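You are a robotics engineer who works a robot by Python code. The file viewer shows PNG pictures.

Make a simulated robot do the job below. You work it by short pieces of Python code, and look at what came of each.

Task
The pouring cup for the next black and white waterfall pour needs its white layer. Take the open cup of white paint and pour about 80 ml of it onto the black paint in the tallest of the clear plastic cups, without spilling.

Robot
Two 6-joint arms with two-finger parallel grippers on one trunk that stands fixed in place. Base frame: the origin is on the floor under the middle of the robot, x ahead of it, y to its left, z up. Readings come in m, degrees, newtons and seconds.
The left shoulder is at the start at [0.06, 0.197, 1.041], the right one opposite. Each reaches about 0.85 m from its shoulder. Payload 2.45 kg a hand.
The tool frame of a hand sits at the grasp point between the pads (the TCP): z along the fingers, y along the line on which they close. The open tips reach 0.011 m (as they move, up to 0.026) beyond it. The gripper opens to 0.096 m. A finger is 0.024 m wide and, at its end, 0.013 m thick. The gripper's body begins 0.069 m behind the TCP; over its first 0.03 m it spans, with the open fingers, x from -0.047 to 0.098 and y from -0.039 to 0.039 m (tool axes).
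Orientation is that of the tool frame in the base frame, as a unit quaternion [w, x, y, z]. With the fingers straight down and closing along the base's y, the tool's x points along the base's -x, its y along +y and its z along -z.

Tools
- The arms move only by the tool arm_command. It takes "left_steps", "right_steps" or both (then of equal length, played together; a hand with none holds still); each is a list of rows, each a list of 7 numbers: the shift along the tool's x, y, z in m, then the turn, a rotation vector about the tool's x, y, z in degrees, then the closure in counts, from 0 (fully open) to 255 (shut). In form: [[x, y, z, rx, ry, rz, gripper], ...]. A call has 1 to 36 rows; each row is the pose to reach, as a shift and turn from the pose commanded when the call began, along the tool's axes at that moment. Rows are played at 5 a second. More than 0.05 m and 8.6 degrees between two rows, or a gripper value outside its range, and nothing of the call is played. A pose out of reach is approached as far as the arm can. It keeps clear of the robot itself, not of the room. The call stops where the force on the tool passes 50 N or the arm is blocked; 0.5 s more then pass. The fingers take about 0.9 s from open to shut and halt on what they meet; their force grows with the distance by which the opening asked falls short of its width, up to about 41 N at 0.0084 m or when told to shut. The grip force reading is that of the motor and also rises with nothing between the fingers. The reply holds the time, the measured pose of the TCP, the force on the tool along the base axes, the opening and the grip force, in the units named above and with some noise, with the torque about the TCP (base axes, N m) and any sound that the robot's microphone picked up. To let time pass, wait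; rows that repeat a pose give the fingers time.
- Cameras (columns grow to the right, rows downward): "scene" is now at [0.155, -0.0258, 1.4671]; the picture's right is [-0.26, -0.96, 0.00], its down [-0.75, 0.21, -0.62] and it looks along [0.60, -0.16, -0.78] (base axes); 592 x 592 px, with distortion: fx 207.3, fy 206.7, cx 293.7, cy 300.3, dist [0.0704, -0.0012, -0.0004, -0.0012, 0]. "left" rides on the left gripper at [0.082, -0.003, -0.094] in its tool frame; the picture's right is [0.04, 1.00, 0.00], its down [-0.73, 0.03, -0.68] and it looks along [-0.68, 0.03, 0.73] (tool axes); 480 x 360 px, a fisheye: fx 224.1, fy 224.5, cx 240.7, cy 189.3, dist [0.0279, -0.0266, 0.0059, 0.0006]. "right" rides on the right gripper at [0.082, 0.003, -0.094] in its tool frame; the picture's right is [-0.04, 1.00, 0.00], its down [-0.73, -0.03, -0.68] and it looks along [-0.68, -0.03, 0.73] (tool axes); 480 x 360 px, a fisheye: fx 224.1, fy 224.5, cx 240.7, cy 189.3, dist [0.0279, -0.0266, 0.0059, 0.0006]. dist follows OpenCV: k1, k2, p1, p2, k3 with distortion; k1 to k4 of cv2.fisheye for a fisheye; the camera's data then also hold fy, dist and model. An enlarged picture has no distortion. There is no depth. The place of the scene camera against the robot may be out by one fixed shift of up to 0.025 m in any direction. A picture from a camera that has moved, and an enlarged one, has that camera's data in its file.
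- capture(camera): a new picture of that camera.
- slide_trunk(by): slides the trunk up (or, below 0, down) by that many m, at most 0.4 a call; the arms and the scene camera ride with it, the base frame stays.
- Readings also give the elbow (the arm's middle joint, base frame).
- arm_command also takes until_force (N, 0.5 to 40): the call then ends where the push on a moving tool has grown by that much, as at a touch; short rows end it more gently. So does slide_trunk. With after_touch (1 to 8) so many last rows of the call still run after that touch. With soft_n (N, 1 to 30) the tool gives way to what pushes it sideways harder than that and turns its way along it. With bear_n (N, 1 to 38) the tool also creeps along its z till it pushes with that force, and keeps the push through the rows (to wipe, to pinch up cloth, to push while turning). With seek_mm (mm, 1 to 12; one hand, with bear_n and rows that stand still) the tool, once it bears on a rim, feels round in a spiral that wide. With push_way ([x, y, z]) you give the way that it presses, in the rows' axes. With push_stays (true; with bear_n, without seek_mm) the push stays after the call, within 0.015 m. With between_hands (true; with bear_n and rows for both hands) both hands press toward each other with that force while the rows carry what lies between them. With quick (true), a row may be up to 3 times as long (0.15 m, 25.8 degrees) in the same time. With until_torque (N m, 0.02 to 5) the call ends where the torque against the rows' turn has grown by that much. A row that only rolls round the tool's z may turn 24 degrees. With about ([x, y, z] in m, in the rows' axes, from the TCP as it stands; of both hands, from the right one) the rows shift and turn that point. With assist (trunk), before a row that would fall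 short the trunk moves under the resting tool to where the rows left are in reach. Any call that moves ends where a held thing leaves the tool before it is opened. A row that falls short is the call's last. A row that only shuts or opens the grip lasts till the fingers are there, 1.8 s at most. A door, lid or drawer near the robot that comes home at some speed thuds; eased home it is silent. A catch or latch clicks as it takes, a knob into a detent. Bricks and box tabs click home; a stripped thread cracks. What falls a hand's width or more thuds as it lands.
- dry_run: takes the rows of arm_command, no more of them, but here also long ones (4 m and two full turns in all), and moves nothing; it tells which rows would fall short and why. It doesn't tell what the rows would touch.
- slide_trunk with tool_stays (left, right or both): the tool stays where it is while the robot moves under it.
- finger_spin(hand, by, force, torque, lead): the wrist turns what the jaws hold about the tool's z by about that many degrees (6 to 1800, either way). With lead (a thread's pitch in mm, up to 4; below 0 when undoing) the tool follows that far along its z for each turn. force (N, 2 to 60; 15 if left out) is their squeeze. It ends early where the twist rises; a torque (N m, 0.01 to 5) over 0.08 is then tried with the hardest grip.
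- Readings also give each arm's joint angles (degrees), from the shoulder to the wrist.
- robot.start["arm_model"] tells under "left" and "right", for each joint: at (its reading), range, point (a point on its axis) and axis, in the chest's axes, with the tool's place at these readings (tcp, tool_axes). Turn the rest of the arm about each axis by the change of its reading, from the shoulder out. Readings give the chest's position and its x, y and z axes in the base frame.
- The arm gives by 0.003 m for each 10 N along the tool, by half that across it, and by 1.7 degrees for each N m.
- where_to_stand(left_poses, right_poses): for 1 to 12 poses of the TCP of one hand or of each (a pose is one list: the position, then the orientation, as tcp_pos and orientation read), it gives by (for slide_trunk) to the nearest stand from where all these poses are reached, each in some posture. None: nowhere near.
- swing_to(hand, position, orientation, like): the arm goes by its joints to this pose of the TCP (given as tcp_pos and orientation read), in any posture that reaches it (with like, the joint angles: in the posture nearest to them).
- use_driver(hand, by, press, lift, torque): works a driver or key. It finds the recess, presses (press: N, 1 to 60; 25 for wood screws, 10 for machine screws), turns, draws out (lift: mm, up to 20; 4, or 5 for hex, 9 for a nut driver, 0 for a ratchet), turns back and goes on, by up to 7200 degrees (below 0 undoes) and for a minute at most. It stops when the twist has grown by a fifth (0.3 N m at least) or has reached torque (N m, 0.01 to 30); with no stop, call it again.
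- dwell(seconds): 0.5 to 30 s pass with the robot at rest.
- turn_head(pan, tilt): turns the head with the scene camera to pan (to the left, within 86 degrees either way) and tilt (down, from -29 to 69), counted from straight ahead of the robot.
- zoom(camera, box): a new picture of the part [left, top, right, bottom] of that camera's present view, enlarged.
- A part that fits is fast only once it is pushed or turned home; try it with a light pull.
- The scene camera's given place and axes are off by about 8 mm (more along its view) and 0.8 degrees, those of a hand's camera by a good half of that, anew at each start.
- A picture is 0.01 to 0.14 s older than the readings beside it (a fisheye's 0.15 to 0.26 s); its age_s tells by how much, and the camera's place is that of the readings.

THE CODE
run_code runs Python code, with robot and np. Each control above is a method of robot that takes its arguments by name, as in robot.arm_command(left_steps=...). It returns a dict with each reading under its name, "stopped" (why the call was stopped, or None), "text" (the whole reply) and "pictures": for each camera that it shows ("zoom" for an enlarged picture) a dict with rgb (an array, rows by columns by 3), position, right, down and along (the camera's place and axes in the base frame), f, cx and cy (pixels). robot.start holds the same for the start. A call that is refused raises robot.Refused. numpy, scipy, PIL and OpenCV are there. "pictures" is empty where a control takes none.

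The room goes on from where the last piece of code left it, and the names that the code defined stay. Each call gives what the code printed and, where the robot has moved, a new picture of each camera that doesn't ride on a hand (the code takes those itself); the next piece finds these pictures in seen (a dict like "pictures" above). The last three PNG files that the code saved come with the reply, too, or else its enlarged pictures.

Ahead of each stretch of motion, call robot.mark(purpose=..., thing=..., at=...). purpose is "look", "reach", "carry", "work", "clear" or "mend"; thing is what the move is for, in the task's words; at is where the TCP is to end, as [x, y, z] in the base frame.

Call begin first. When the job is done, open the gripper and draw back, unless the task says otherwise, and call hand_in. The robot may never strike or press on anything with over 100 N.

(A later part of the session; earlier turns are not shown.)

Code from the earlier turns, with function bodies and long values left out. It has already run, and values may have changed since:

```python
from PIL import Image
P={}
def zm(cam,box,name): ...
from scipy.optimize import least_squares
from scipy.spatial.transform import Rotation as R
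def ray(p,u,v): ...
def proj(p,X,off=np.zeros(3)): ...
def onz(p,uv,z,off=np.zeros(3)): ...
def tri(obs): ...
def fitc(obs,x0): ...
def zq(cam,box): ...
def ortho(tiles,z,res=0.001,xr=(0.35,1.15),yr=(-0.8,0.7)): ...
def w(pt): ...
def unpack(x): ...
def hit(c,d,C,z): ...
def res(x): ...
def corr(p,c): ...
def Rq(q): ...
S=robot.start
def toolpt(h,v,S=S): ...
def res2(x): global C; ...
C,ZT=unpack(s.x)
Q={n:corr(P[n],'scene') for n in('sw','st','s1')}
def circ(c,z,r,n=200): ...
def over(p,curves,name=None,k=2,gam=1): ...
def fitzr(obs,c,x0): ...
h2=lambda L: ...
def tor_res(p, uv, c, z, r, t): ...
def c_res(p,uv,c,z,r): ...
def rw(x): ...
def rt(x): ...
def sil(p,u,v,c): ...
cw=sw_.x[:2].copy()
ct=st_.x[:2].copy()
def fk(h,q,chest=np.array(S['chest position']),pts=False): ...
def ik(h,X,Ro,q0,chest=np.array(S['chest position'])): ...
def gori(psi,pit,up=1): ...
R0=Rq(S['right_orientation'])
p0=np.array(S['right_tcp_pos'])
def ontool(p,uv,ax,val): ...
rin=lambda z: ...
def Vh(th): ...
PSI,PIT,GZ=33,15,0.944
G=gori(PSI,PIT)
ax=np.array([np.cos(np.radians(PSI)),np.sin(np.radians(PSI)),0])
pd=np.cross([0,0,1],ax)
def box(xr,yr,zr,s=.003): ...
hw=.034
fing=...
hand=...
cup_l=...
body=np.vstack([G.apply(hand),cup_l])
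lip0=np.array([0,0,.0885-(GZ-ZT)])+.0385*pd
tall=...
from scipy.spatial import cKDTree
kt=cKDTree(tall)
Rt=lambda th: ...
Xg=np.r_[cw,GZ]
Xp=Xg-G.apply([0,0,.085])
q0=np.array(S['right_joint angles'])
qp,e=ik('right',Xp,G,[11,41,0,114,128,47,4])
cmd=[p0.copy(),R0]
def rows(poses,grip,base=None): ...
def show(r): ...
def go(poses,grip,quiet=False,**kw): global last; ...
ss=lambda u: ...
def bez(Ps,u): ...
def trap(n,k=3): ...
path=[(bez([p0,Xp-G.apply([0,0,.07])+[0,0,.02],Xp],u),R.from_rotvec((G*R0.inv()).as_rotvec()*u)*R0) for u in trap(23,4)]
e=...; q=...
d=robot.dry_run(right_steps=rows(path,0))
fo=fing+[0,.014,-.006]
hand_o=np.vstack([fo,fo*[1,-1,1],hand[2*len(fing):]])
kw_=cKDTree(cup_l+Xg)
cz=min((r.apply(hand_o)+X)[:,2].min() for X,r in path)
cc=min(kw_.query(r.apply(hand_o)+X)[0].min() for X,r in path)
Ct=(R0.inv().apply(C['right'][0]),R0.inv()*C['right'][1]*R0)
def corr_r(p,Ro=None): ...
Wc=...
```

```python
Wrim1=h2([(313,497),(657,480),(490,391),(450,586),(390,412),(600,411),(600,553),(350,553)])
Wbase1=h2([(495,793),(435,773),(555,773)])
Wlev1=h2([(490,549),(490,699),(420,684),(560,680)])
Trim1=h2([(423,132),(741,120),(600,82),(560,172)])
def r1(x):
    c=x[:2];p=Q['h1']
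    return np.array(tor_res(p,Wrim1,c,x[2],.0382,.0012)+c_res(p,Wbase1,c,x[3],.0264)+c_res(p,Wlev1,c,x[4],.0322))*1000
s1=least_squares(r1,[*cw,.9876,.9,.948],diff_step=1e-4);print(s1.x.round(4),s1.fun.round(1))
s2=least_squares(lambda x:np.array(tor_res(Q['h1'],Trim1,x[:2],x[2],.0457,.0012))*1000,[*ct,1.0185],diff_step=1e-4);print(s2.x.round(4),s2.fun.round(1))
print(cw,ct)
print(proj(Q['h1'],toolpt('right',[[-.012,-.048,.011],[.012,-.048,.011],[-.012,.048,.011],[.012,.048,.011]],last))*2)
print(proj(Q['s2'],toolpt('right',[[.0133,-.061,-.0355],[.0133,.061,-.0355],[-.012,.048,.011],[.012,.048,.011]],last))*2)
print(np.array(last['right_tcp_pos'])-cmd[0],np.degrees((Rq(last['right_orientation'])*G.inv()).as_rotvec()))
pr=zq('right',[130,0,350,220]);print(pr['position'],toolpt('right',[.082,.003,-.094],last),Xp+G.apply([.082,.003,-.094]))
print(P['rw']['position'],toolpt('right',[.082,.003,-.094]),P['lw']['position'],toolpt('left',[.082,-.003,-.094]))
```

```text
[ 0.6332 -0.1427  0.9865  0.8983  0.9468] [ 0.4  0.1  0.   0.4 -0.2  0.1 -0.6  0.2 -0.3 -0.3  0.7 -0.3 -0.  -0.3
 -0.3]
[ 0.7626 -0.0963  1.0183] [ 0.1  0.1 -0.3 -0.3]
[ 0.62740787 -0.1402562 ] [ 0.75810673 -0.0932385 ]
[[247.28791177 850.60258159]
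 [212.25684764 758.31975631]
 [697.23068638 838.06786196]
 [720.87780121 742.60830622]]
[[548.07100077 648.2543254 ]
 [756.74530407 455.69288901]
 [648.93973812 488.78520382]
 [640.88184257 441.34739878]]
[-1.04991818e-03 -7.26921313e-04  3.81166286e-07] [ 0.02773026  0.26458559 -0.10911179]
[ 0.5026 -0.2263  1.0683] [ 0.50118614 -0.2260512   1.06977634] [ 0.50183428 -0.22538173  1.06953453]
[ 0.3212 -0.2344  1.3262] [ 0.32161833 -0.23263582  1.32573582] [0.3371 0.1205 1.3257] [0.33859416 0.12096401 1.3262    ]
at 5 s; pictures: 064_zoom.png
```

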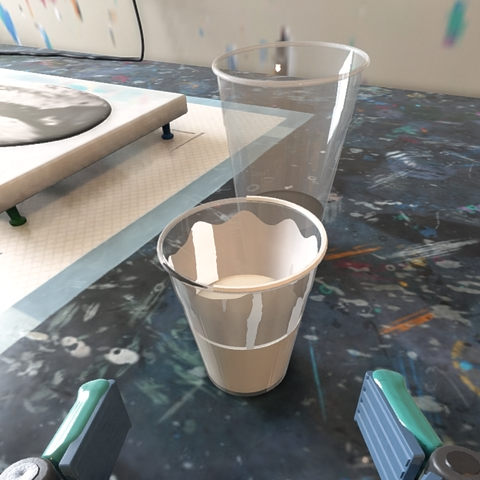

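```python
cw_s,ct_s=cw.copy(),ct.copy()   # in the scene camera's calibration
cw=np.array([.631,-.1410]);ct=np.array([.761,-.094])
Xg=np.r_[cw,GZ]
robot.mark(purpose="reach",thing="open cup of white paint",at=[float(v) for v in Xg])
path=[(Xp+(Xg-Xp)*u,G) for u in trap(6,2)]+[(Xg,G)]*2
go(path,[0,0,0,0,0,20,58,80])
print(last['text'])
Q['h2']=corr_r(zq('right',[110,20,370,280]));Image.fromarray(Q['h2']['rgb']).resize((960,960),Image.BICUBIC).save('a.png')
Q['s3']=corr(zq('scene',[250,250,330,330]),'scene');over(Q['s3'],Wc,'b.png');
```

```text
{'stopped': None, 'time': 7.7, 'tcp_pos': [0.6286, -0.1415, 0.9419], 'orientation': [-0.176, 0.761, 0.227, 0.581], 'ft_force': [-0.9, 0.3, -0.6], 'mean force': [-0.34, -0.13, -0.14], 'moment': [0.01, 0.01, 0.01], 'width': 0.0659, 'grasp_force': 1.3, 'joint angles': [10.5, 41.2, 0.0, 114.8, 131.4, 46.9, 1.4], 'elbow': [0.3007, -0.3162, 1.238], "right joints allow a turn about the tool's z of": [170.0, -170.0], 'chest position': [0.0003, -0.0004, 1.0421]}
time: 7.7
left_tcp_pos: [0.4205, 0.124, 1.232]
left_orientation: [0.0, 0.001, 1.0, 0.0]
left_ft_force: [0.0, 0.1, 0.7]
left_mean force: [0.14, -0.01, -0.05]
left_moment: [-0.01, 0.01, 0.0]
left_width: 0.096
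left_grasp_force: 0.0
left_joint angles: [-30.2, 17.3, 0.0, 69.4, -17.7, 103.1, 27.5]
left_elbow: [0.174, 0.2391, 1.3529]
right_tcp_pos: [0.6286, -0.1415, 0.9419]
right_orientation: [-0.176, 0.761, 0.227, 0.581]
right_ft_force: [-0.9, 0.3, -0.6]
right_mean force: [-0.34, -0.13, -0.14]
right_moment: [0.01, 0.01, 0.01]
right_width: 0.0659
right_grasp_force: 1.3
right_joint angles: [10.5, 41.2, 0.0, 114.8, 131.4, 46.9, 1.4]
right_elbow: [0.3007, -0.3162, 1.238]
right joints allow a turn about the tool's z of: [170.0, -170.0]
trunk travel left (down, up): [-0.516, 0.074]
chest position: [0.0003, -0.0004, 1.0421]
chest axes: [[1.0, -0.0001, -0.0006], [0.0001, 1.0, 0.0], [0.0006, 0.0, 1.0]]
head pan, tilt: [-15.3, 51.4]
at 8 s; pictures: scene, a.png, b.png
```

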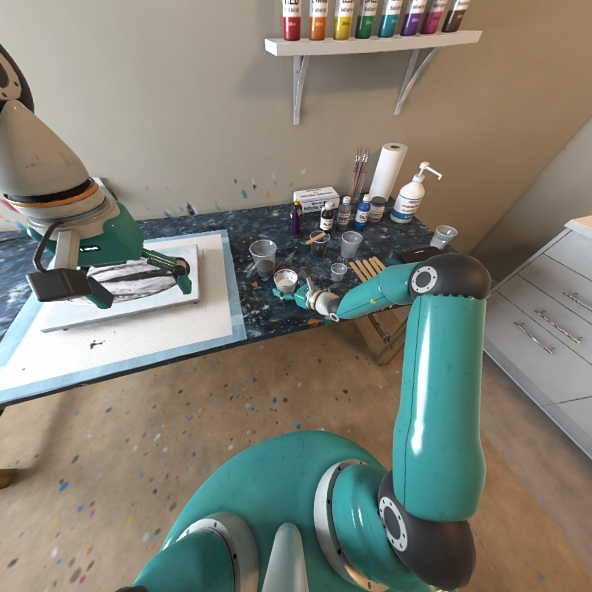

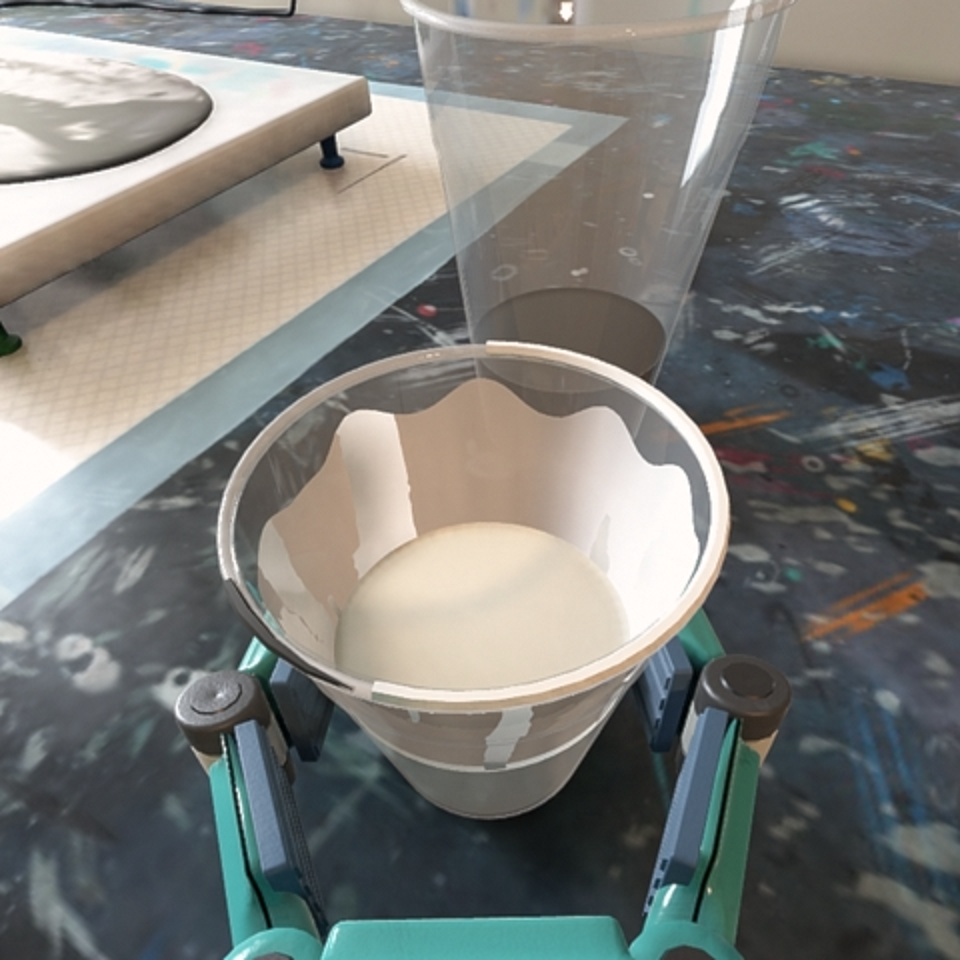

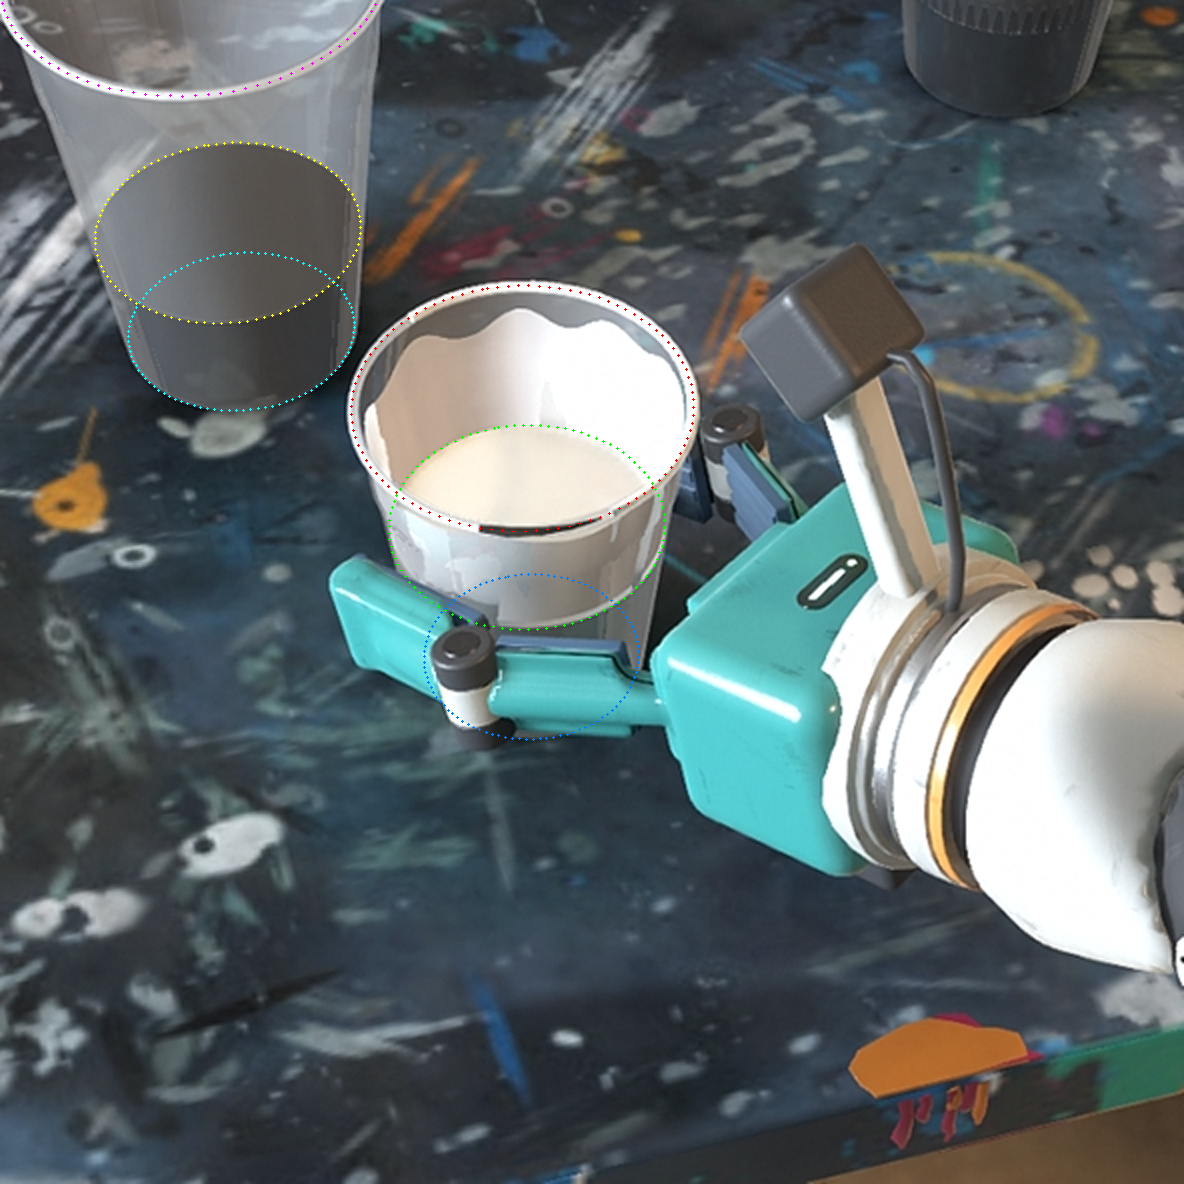

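```python
GR=89
go([(Xg,G)],GR)
Q['h3']=corr_r(zq('right',[110,20,370,280]));Image.fromarray(Q['h3']['rgb']).resize((960,960),Image.BICUBIC).save('a.png')
```

```text
{'stopped': None, 'time': 8.2, 'tcp_pos': [0.629, -0.1415, 0.942], 'orientation': [-0.174, 0.762, 0.226, 0.582], 'ft_force': [-0.6, -0.2, 1.9], 'mean force': [-0.73, 0.32, 0.76], 'moment': [-0.02, -0.03, 0.03], 'width': 0.0644, 'grasp_force': 9.1, 'joint angles': [10.5, 41.3, 0.0, 114.7, 131.4, 46.9, 1.4], 'elbow': [0.3007, -0.3162, 1.238], "right joints allow a turn about the tool's z of": [170.0, -170.0], 'chest position': [0.0001, -0.0004, 1.0422]}
at 8 s; pictures: scene, a.png
```

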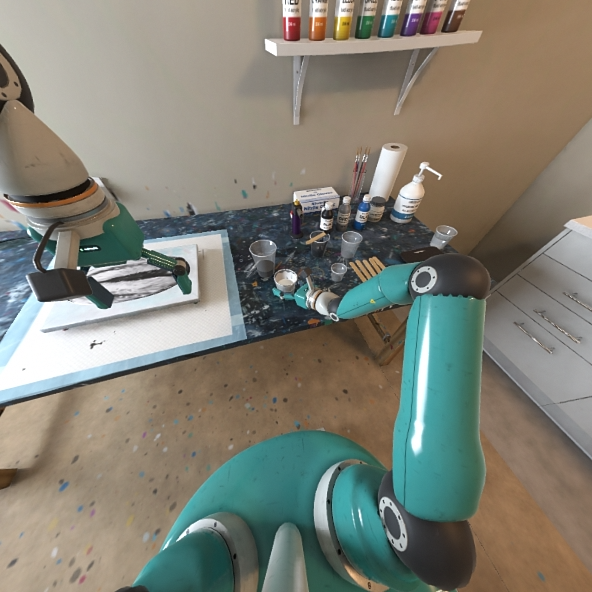

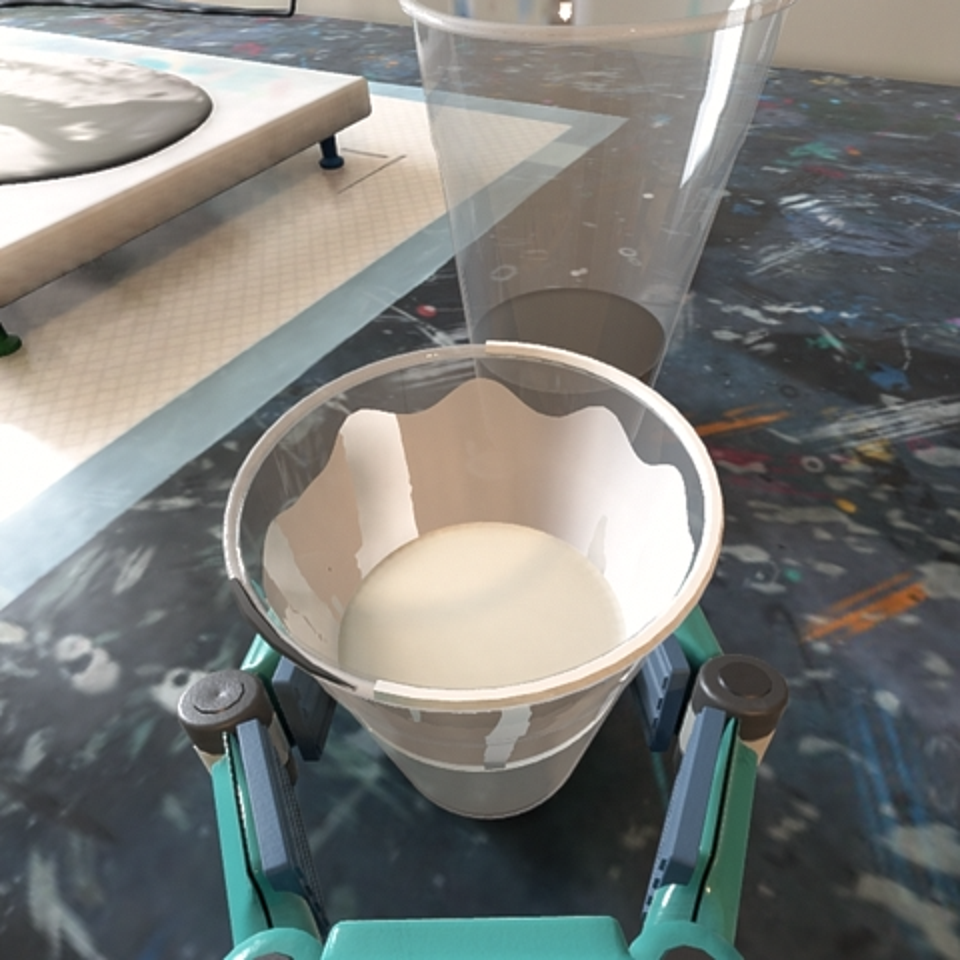

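```python
tall=np.vstack([circ(ct,z,.0305+(z-.9)*.125,120) for z in np.linspace(.9,1.018,40)]+[circ(ct,1.0195,.047,240),circ(ct,1.0195,.0445,240)]);kt=cKDTree(tall)
BACK=.017;DL=np.zeros(3)
def pour_pose(th):
    hgt=np.interp(th,[0,25,38,48,55,60,65,70,80],[.11,.085,.068,.059,.053,.049,.045,.042,.038])
    L=np.r_[ct,1.0195+hgt]-BACK*pd+DL
    return L-Rt(th).apply(lip0),Rt(th)*G
def clear(X,r): return kt.query((r*G.inv()).apply(body)+X)[0].min()
def check(path,q):
    for X,r in path:
        q,e=ik('right',X,r,q);print(X.round(3),round(np.degrees((r*G.inv()).magnitude()),1),q.round(),round(clear(X,r),3))
TH0=36
Xe=pour_pose(TH0)[0]
carry=[(bez([Xg,Xg+[0,0,.13],Xg+[.04,-.015,.18],Xe],u),Rt(TH0*ss((u-.4)/.6))*G) for u in trap(20,4)]
check(carry+[pour_pose(t) for t in range(40,76,5)],last['right_joint angles'])
print(robot.dry_run(right_steps=rows(carry+[pour_pose(t) for t in range(40,76,5)],GR))['text'])
```

```text
[ 0.631 -0.141  0.95 ] 0.0 [ 10.  40.   0. 114. 132.  46.   2.] 0.056
[ 0.631 -0.141  0.961] 0.0 [  9.  39.   0. 115. 131.  45.   3.] 0.054
[ 0.632 -0.141  0.977] 0.0 [  9.  37.   0. 115. 130.  43.   5.] 0.051
[ 0.634 -0.142  0.996] 0.0 [  8.  34.   0. 114. 129.  41.   8.] 0.053
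[ 0.637 -0.143  1.014] 0.0 [  7.  32.   0. 113. 127.  39.  11.] 0.053
[ 0.64  -0.144  1.03 ] 0.0 [  6.  31.   0. 112. 125.  37.  15.] 0.052
[ 0.645 -0.145  1.044] 0.0 [  5.  30.   0. 110. 123.  35.  18.] 0.049
[ 0.651 -0.146  1.057] 0.0 [  5.  29.   0. 108. 120.  33.  22.] 0.046
[ 0.659 -0.147  1.068] 0.5 [  4.  29.   0. 106. 118.  32.  25.] 0.041
[ 0.667 -0.149  1.077] 2.7 [  4.  29.   0. 103. 116.  30.  26.] 0.037
[ 0.677 -0.15   1.084] 6.2 [  3.  29.   0. 101. 115.  29.  24.] 0.034
[ 0.689 -0.151  1.089] 10.8 [  3.  30.   0.  99. 116.  27.  20.] 0.032
[ 0.702 -0.152  1.093] 15.9 [  2.  32.   0.  96. 117.  26.  15.] 0.03
[ 0.716 -0.154  1.094] 21.2 [  2.  34.   0.  93. 118.  25.   9.] 0.028
[ 0.732 -0.155  1.094] 26.2 [  2.  36.   0.  89. 119.  24.   4.] 0.026
[ 0.75  -0.155  1.091] 30.6 [  1.  39.   0.  85. 119.  23.   0.] 0.023
[ 0.769 -0.156  1.087] 33.9 [  1.  42.   0.  79. 118.  22.  -1.] 0.022
[ 0.785 -0.156  1.082] 35.4 [  2.  45.   0.  75. 115.  21.   1.] 0.022
[ 0.796 -0.156  1.079] 35.9 [  2.  48.   0.  71. 111.  21.   4.] 0.017
[ 0.802 -0.156  1.077] 36.0 [  2.  49.   0.  69. 109.  20.   6.] 0.015
[ 0.802 -0.157  1.076] 40.0 [  2.  49.   0.  70. 114.  21.  -2.] 0.013
[ 0.802 -0.158  1.077] 45.0 [  1.  49.   0.  71. 120.  21. -13.] 0.01
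[ 0.802 -0.158  1.078] 50.0 [  1.  49.   0.  71. 125.  22. -23.] 0.009
[ 0.802 -0.158  1.078] 55.0 [  1.  49.   0.  72. 130.  23. -33.] 0.009
[ 0.802 -0.157  1.079] 60.0 [  1.  49.   0.  73. 135.  24. -42.] 0.01
[ 0.801 -0.156  1.08 ] 65.0 [  1.  49.   0.  74. 139.  26. -50.] 0.011
[ 0.8   -0.155  1.082] 70.0 [  1.  49.   0.  75. 142.  27. -58.] 0.011
[ 0.799 -0.153  1.085] 75.0 [  0.  48.   0.  76. 144.  29. -65.] 0.013
every row is in reach
at 8 s; pictures: scene
```

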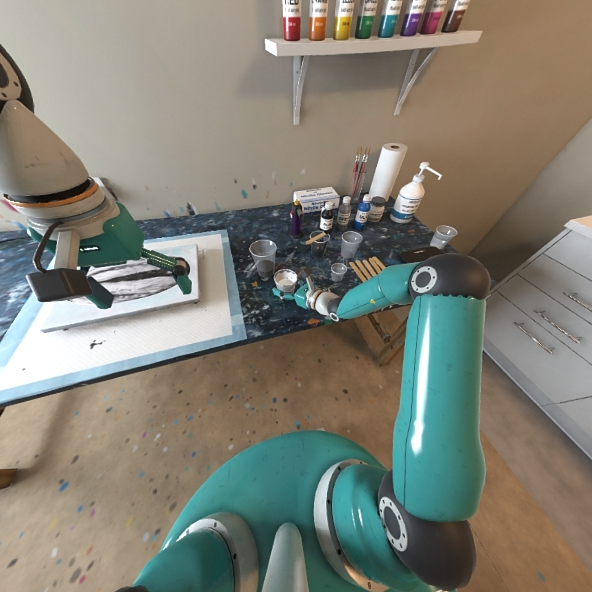

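```python
robot.mark(purpose="carry",thing="open cup of white paint",at=[float(v) for v in Xe])
go(carry,GR)
Tc=lambda c:[circ(c,1.0185,.0457),circ(c,.9358,.0343)]
Q['h4']=corr_r(zq('right',[110,20,370,280]));Image.fromarray(Q['h4']['rgb']).resize((960,960),Image.BICUBIC).save('a.png')
Q['h5']=corr_r(zq('right',[40,60,280,300]))
L=cmd[0]+Rt(TH0).apply(lip0);drop=np.array([L-[0,0,t] for t in np.linspace(0,L[2]-.936,80)])
over(Q['h5'],Tc(ct)+[drop],'b.png')
Q['s4']=corr(zq('scene',[230,195,320,285]),'scene');over(Q['s4'],Tc(ct_s)+[drop+np.r_[ct_s-ct,0]],'c.png');
```

```text
{'stopped': None, 'time': 13.0, 'tcp_pos': [0.8006, -0.1559, 1.0756], 'orientation': [0.071, 0.671, 0.394, 0.625], 'ft_force': [0.8, 0.5, -1.1], 'moment': [-0.04, 0.02, 0.0], 'width': 0.0644, 'grasp_force': 8.3, 'joint angles': [1.8, 48.4, 0.0, 70.2, 111.8, 20.8, 3.4], 'elbow': [0.3323, -0.2723, 1.2207], "right joints allow a turn about the tool's z of": [170.0, -180.0], 'chest position': [0.0006, -0.0004, 1.0421]}
at 14 s; pictures: scene, a.png, b.png, c.png
```

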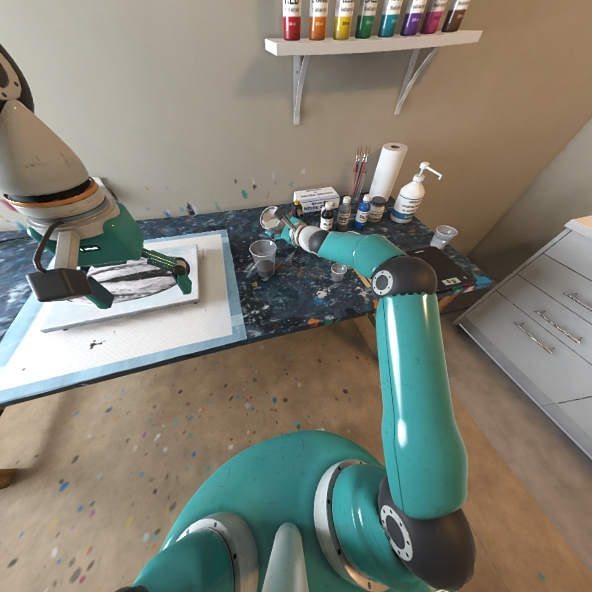

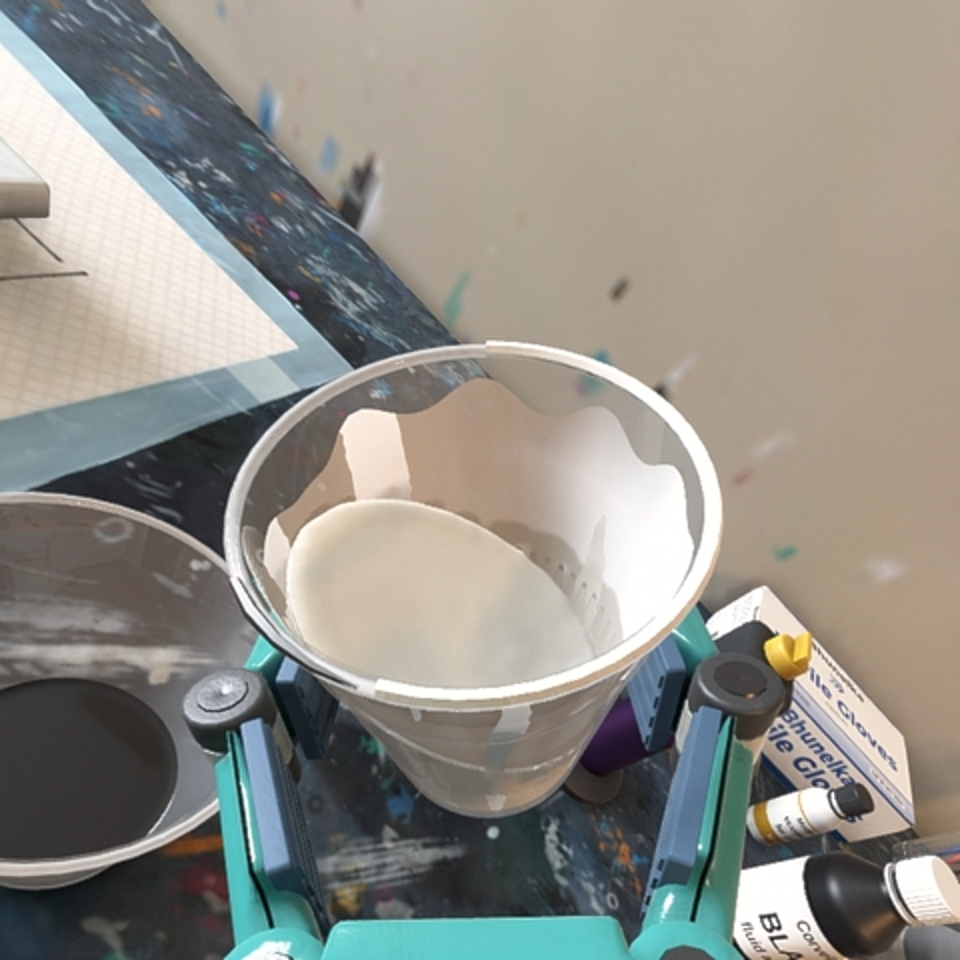

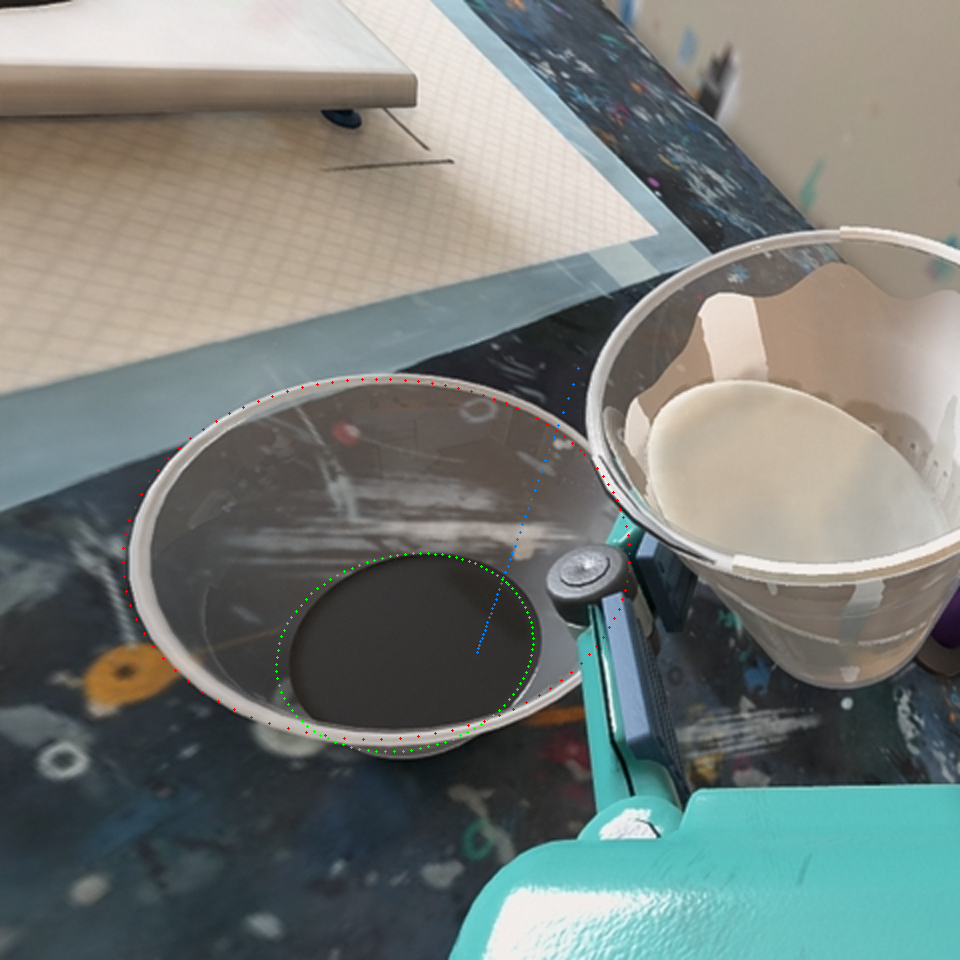

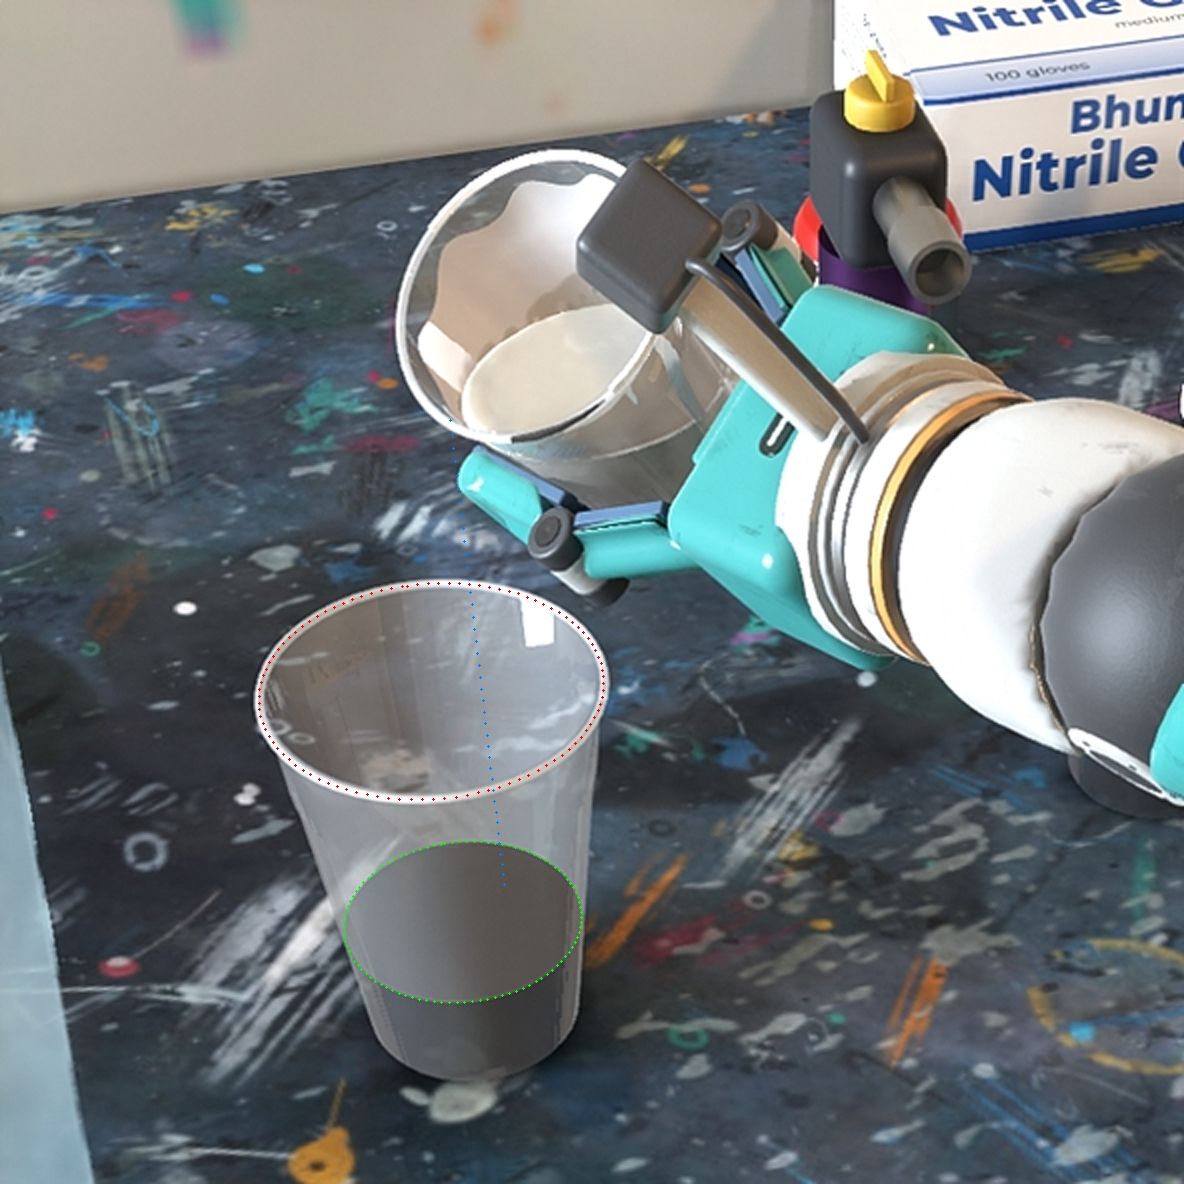

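```python
rT=lambda z:.0343+(z-.9358)*.125
volT=lambda z:np.pi*(z-.9358)/3*(rT(z)**2+rT(z)*.0343+.0343**2)*1e6
from scipy.ndimage import map_coordinates,gaussian_filter
def level(p,c=None,arc=(130,230)):
    c=ct_s if c is None else c
    gimg=gaussian_filter(p['rgb'].astype(float).mean(2),1);a=np.radians(np.linspace(*arc,80));zs=np.arange(.925,.975,.0002);pr=[]
    for z in zs:
        uv=proj(p,np.stack([c[0]+rT(z)*np.cos(a),c[1]+rT(z)*np.sin(a),np.full(80,z)],1));pr.append(map_coordinates(gimg,[uv[:,1],uv[:,0]],order=1).mean())
    d=np.abs(np.gradient(pr));pk=[i for i in range(1,len(d)-1) if d[i]>=d[i-1] and d[i]>d[i+1]];pk.sort(key=lambda i:-d[i])
    return [(round(float(zs[i]),4),round(float(volT(zs[i])),1),round(float(np.gradient(pr)[i]),1)) for i in pk[:4]]
print(level(Q['st']))
def look():
    p=corr(zq('scene',[244,236,284,282]),'scene');print(level(p))
    over(p,[circ(ct_s,.9358,.0343),circ(ct_s,.956,rT(.956))],'a.png')
    h=zq('right',[40,60,320,300]);Image.fromarray(h['rgb']).resize((960,960),Image.BICUBIC).save('b.png')
    return p
ths=[38,41,44,46.5,48.5,50]+list(np.arange(51,65.1,1.0))
path=[]
for i,t in enumerate(ths):
    DL=(.004*pd+[0,0,.001])*min(1,(i+1)/4);path.append(pour_pose(t))
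robot.mark(purpose="work",thing="pour white paint into the tallest clear cup",at=[float(v) for v in path[-1][0]])
go(path,GR)
Q['p1']=look()
```

```text
[(0.9358, -0.0, 4.4), (0.9374, 5.9, -0.3), (0.972, 152.2, 0.1), (0.9724, 154.1, 0.1)]
{'stopped': None, 'time': 18.4, 'tcp_pos': [0.7973, -0.1515, 1.0815], 'orientation': [0.263, 0.551, 0.502, 0.612], 'ft_force': [0.1, 0.3, -1.1], 'moment': [0.03, 0.01, -0.02], 'width': 0.0644, 'grasp_force': 8.4, 'joint angles': [0.5, 47.8, 0.0, 76.1, 140.8, 26.1, -52.4], 'elbow': [0.3309, -0.2688, 1.2298], "right joints allow a turn about the tool's z of": [220.0, -120.0], 'chest position': [0.0006, -0.0004, 1.0421]}
[(0.9378, 7.4, 3.9), (0.9682, 134.4, 0.8), (0.9704, 144.7, 0.8), (0.972, 152.2, 0.6)]
at 19 s; pictures: scene, a.png, b.png
```

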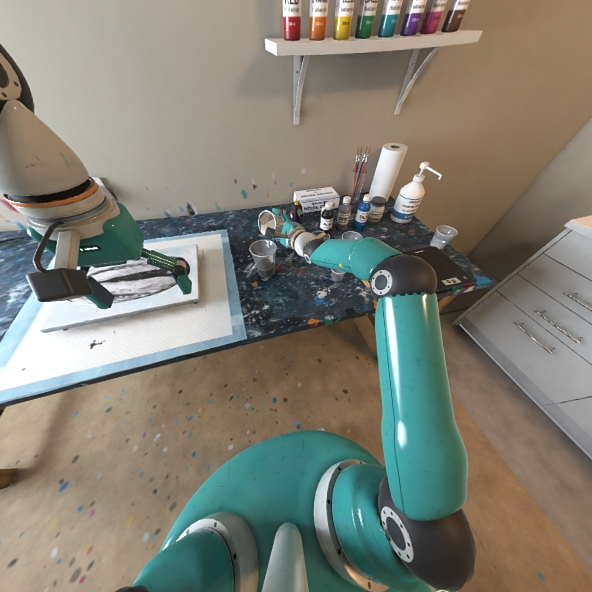

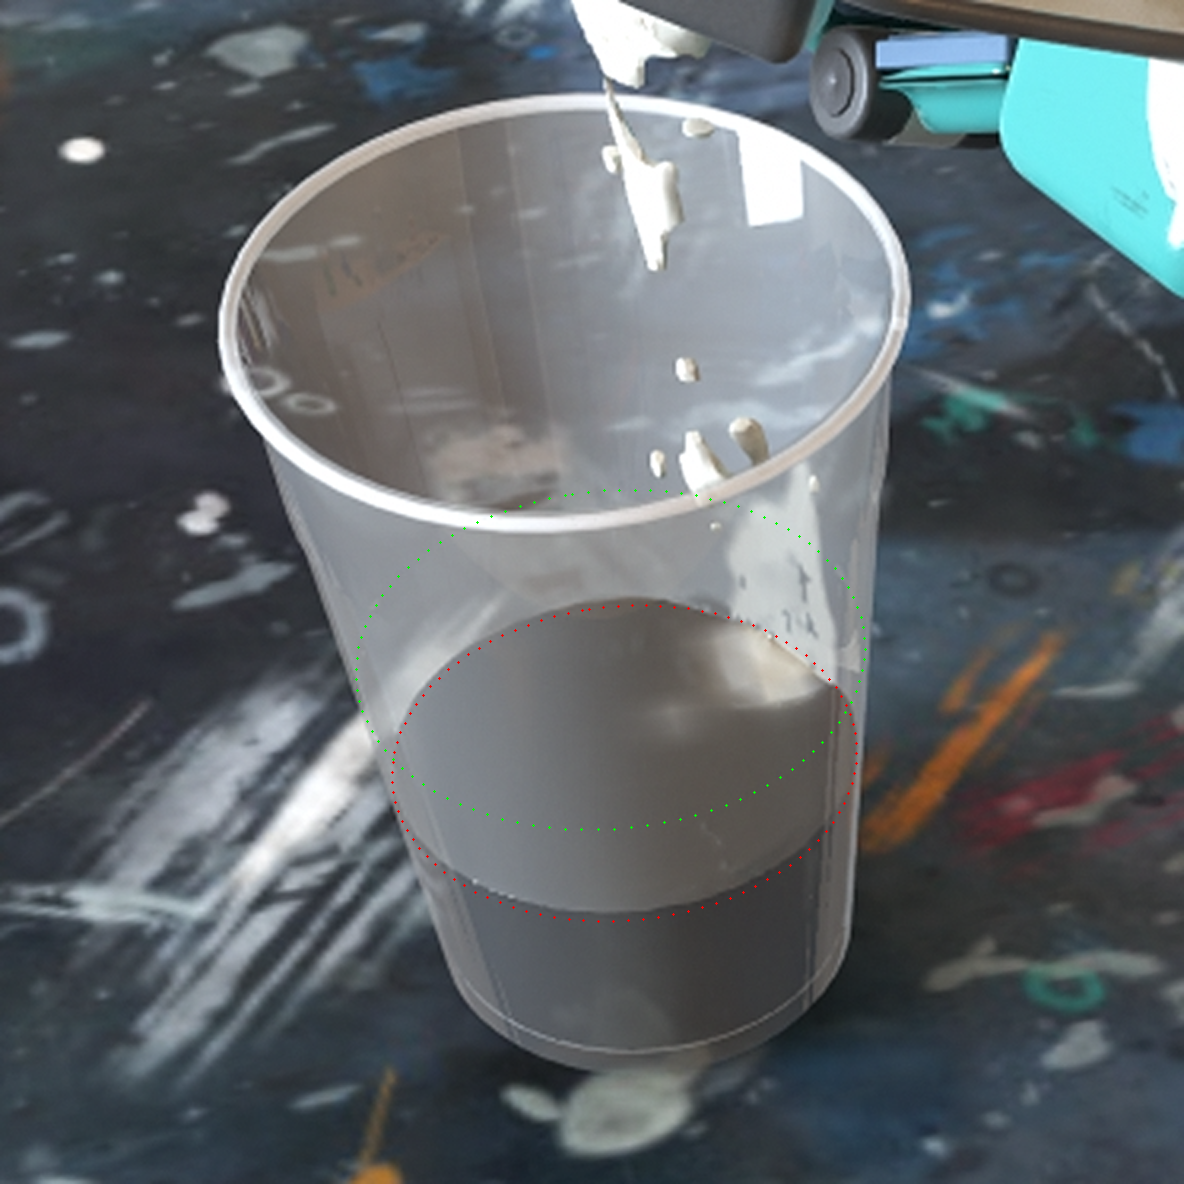

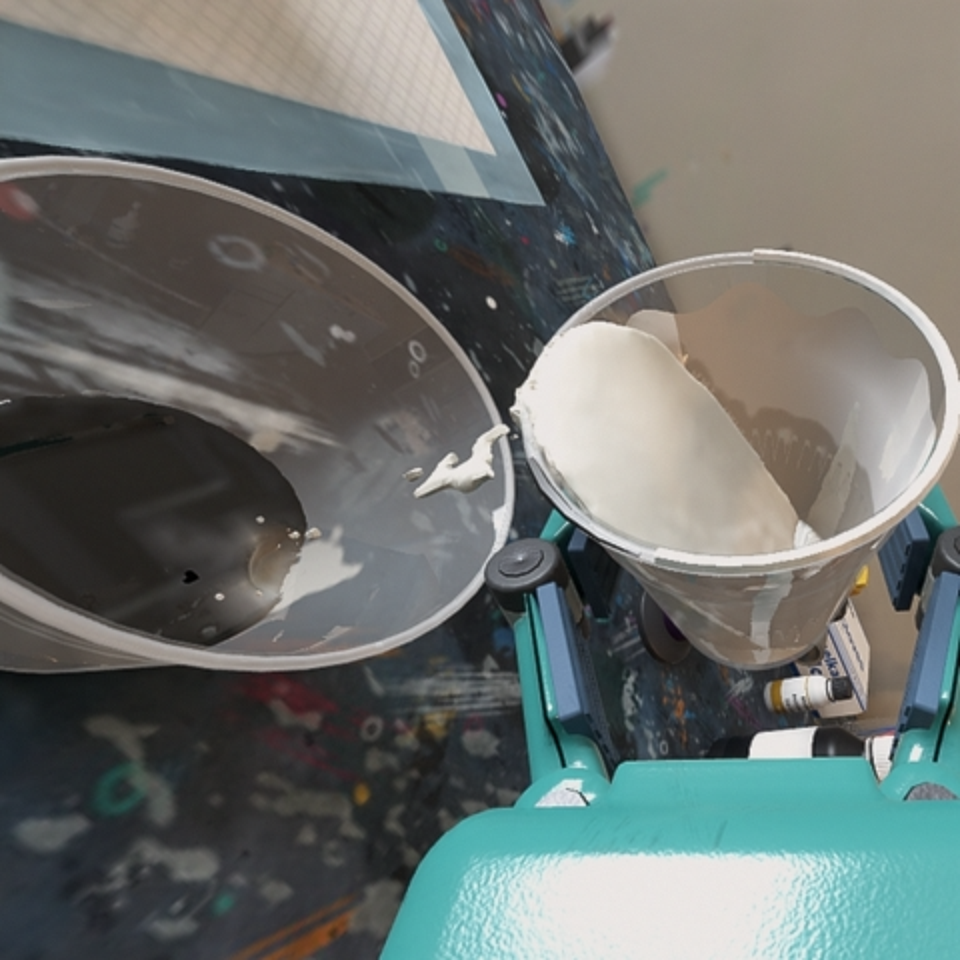

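```python
DL0=DL.copy();path=[]
for i,t in enumerate([65.4,65.8,66.2,66.6,67]):
    DL=DL0+(.015*pd+[0,0,.002])*ss((i+1)/5);path.append(pour_pose(t))
c_=clear(*path[-1]);print('clear',c_)
assert c_>.006
go(path,GR)
TH=67
Q['p2']=look()
```

```text
clear 0.008619972658933849
{'stopped': None, 'time': 24.2, 'tcp_pos': [0.7882, -0.1395, 1.0828], 'orientation': [0.277, 0.541, 0.51, 0.609], 'ft_force': [-0.7, 0.0, -1.4], 'moment': [0.01, -0.02, 0.01], 'width': 0.0644, 'grasp_force': 8.2, 'joint angles': [-0.9, 46.8, 0.0, 79.2, 146.7, 27.5, -60.1], 'elbow': [0.3301, -0.2627, 1.2328], "right joints allow a turn about the tool's z of": [230.0, -110.0], 'chest position': [0.0006, -0.0005, 1.0421]}
[(0.9454, 36.7, 3.8), (0.9742, 162.7, 0.8), (0.9472, 43.9, -0.2), (0.9494, 52.8, 0.2)]
at 25 s; pictures: scene, a.png, b.png
```

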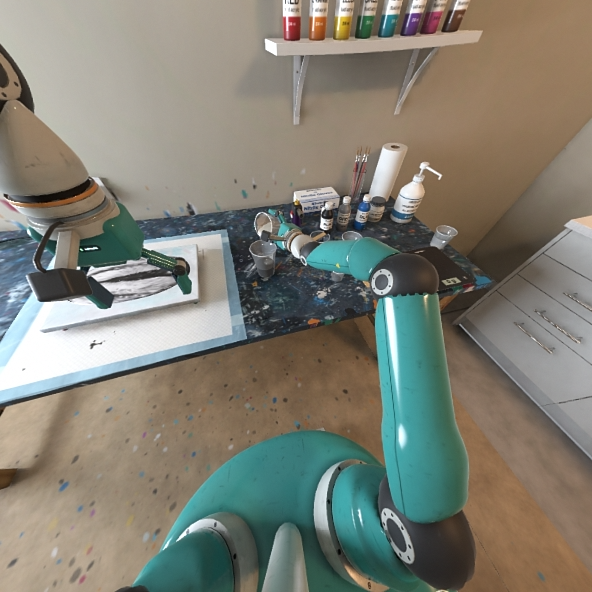

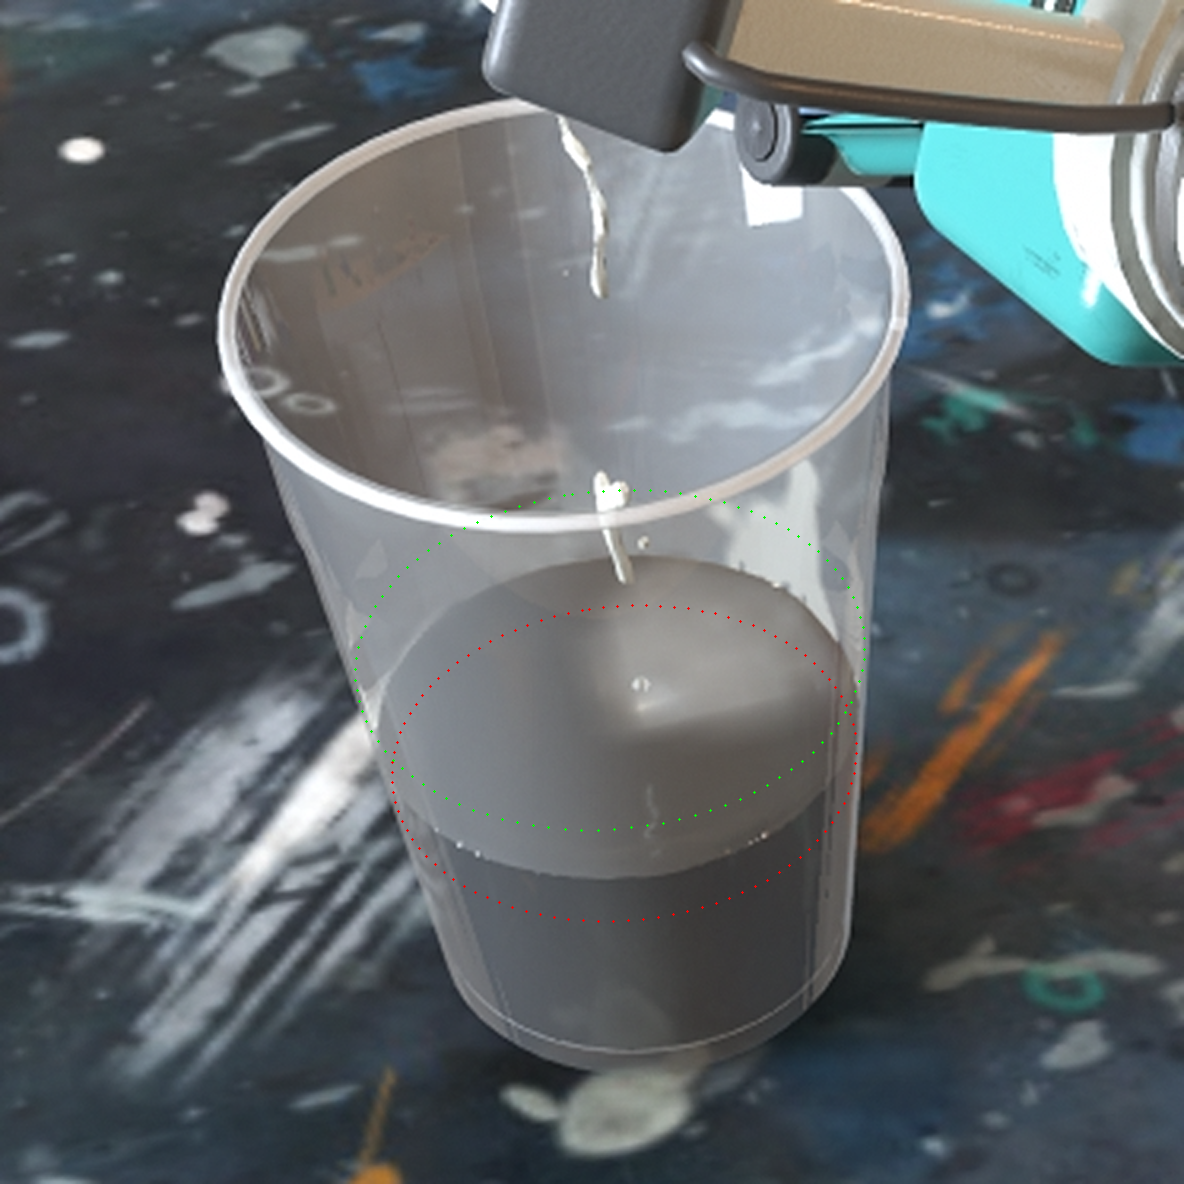

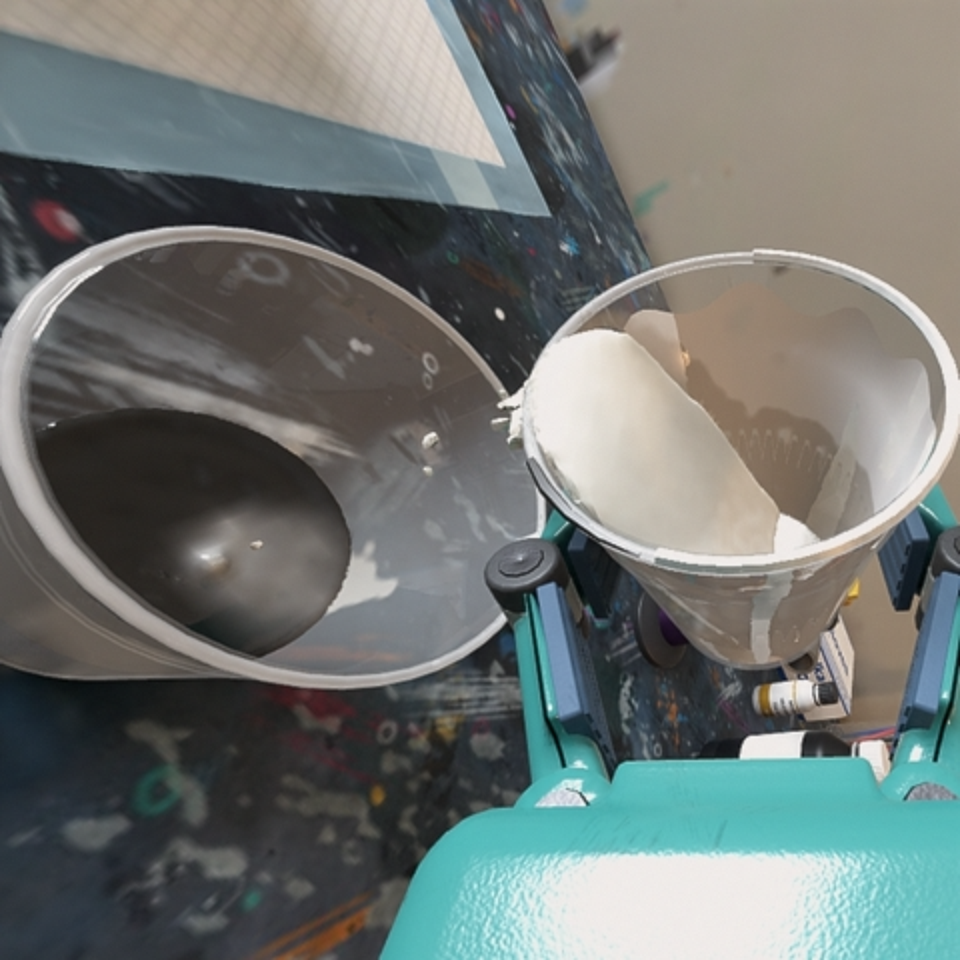

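```python
def vnow():
    p=corr(zq('scene',[244,236,284,282]),'scene');l=[x for x in level(p) if 30<x[1]<115];return l[0][1],l[0][2]
print([round(clear(*pour_pose(t)),4) for t in(78,55,45)])
log=[]
for k in range(25):
    v,st=vnow();t=last['time']
    rate=(v-log[-2][1])/(t-log[-2][0]) if len(log)>=3 else 4
    log.append((t,v));print(t,TH,v,st,round(rate,1))
    rem=81-(v+rate*.8)
    if rem<rate*.45 or abs(st)<1.2: break
    n=int(np.clip(round((rem/max(rate,1)-.6)/.2),1,5))
    step=.35 if rate<5.5 else .1
    tt=[min(TH+step*(i+1),79) for i in range(n)];TH=tt[-1]
    go([pour_pose(x) for x in tt],GR,quiet=True)
    if last['stopped']: print(last['stopped']);break
DL1=DL.copy();path=[]
for u in trap(7,2):
    DL=DL1+np.array([0,0,.004])*u;path.append(pour_pose(TH+(40-TH)*u))
go(path,GR)
Q['p3']=look()
```

```text
[np.float64(0.0128), np.float64(0.012), np.float64(0.0149)]
24.2 67 46.3 3.5 4
29.7 68.75 47.1 3.6 4
31.1 70.5 51.2 3.5 4
32.4 72.25 53.6 3.5 2.4
33.7 74.0 56.9 3.7 2.2
35.0 75.75 62.7 3.7 3.5
36.2 77.5 67.6 3.7 4.3
37.4 79 71.8 3.7 3.8
38.5 79 74.4 3.2 3.0
39.4 79 76.9 3.1 2.6
39.7 79 77.7 3.5 2.7
{'stopped': None, 'time': 41.8, 'tcp_pos': [0.7889, -0.1414, 1.0816], 'orientation': [0.098, 0.657, 0.412, 0.624], 'ft_force': [-0.2, 0.7, 0.0], 'moment': [-0.01, 0.01, -0.04], 'width': 0.0644, 'grasp_force': 7.6, 'joint angles': [-0.1, 46.3, 0.0, 75.0, 123.6, 20.4, -11.7], 'elbow': [0.3244, -0.2674, 1.2335], "right joints allow a turn about the tool's z of": [180.0, -160.0], 'chest position': [0.0005, -0.0004, 1.0421]}
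[(0.9554, 77.7, 3.5), (0.9584, 90.6, 0.3), (0.9596, 95.8, 0.2), (0.957, 84.6, -0.1)]
at 43 s; pictures: scene, a.png, b.png
```

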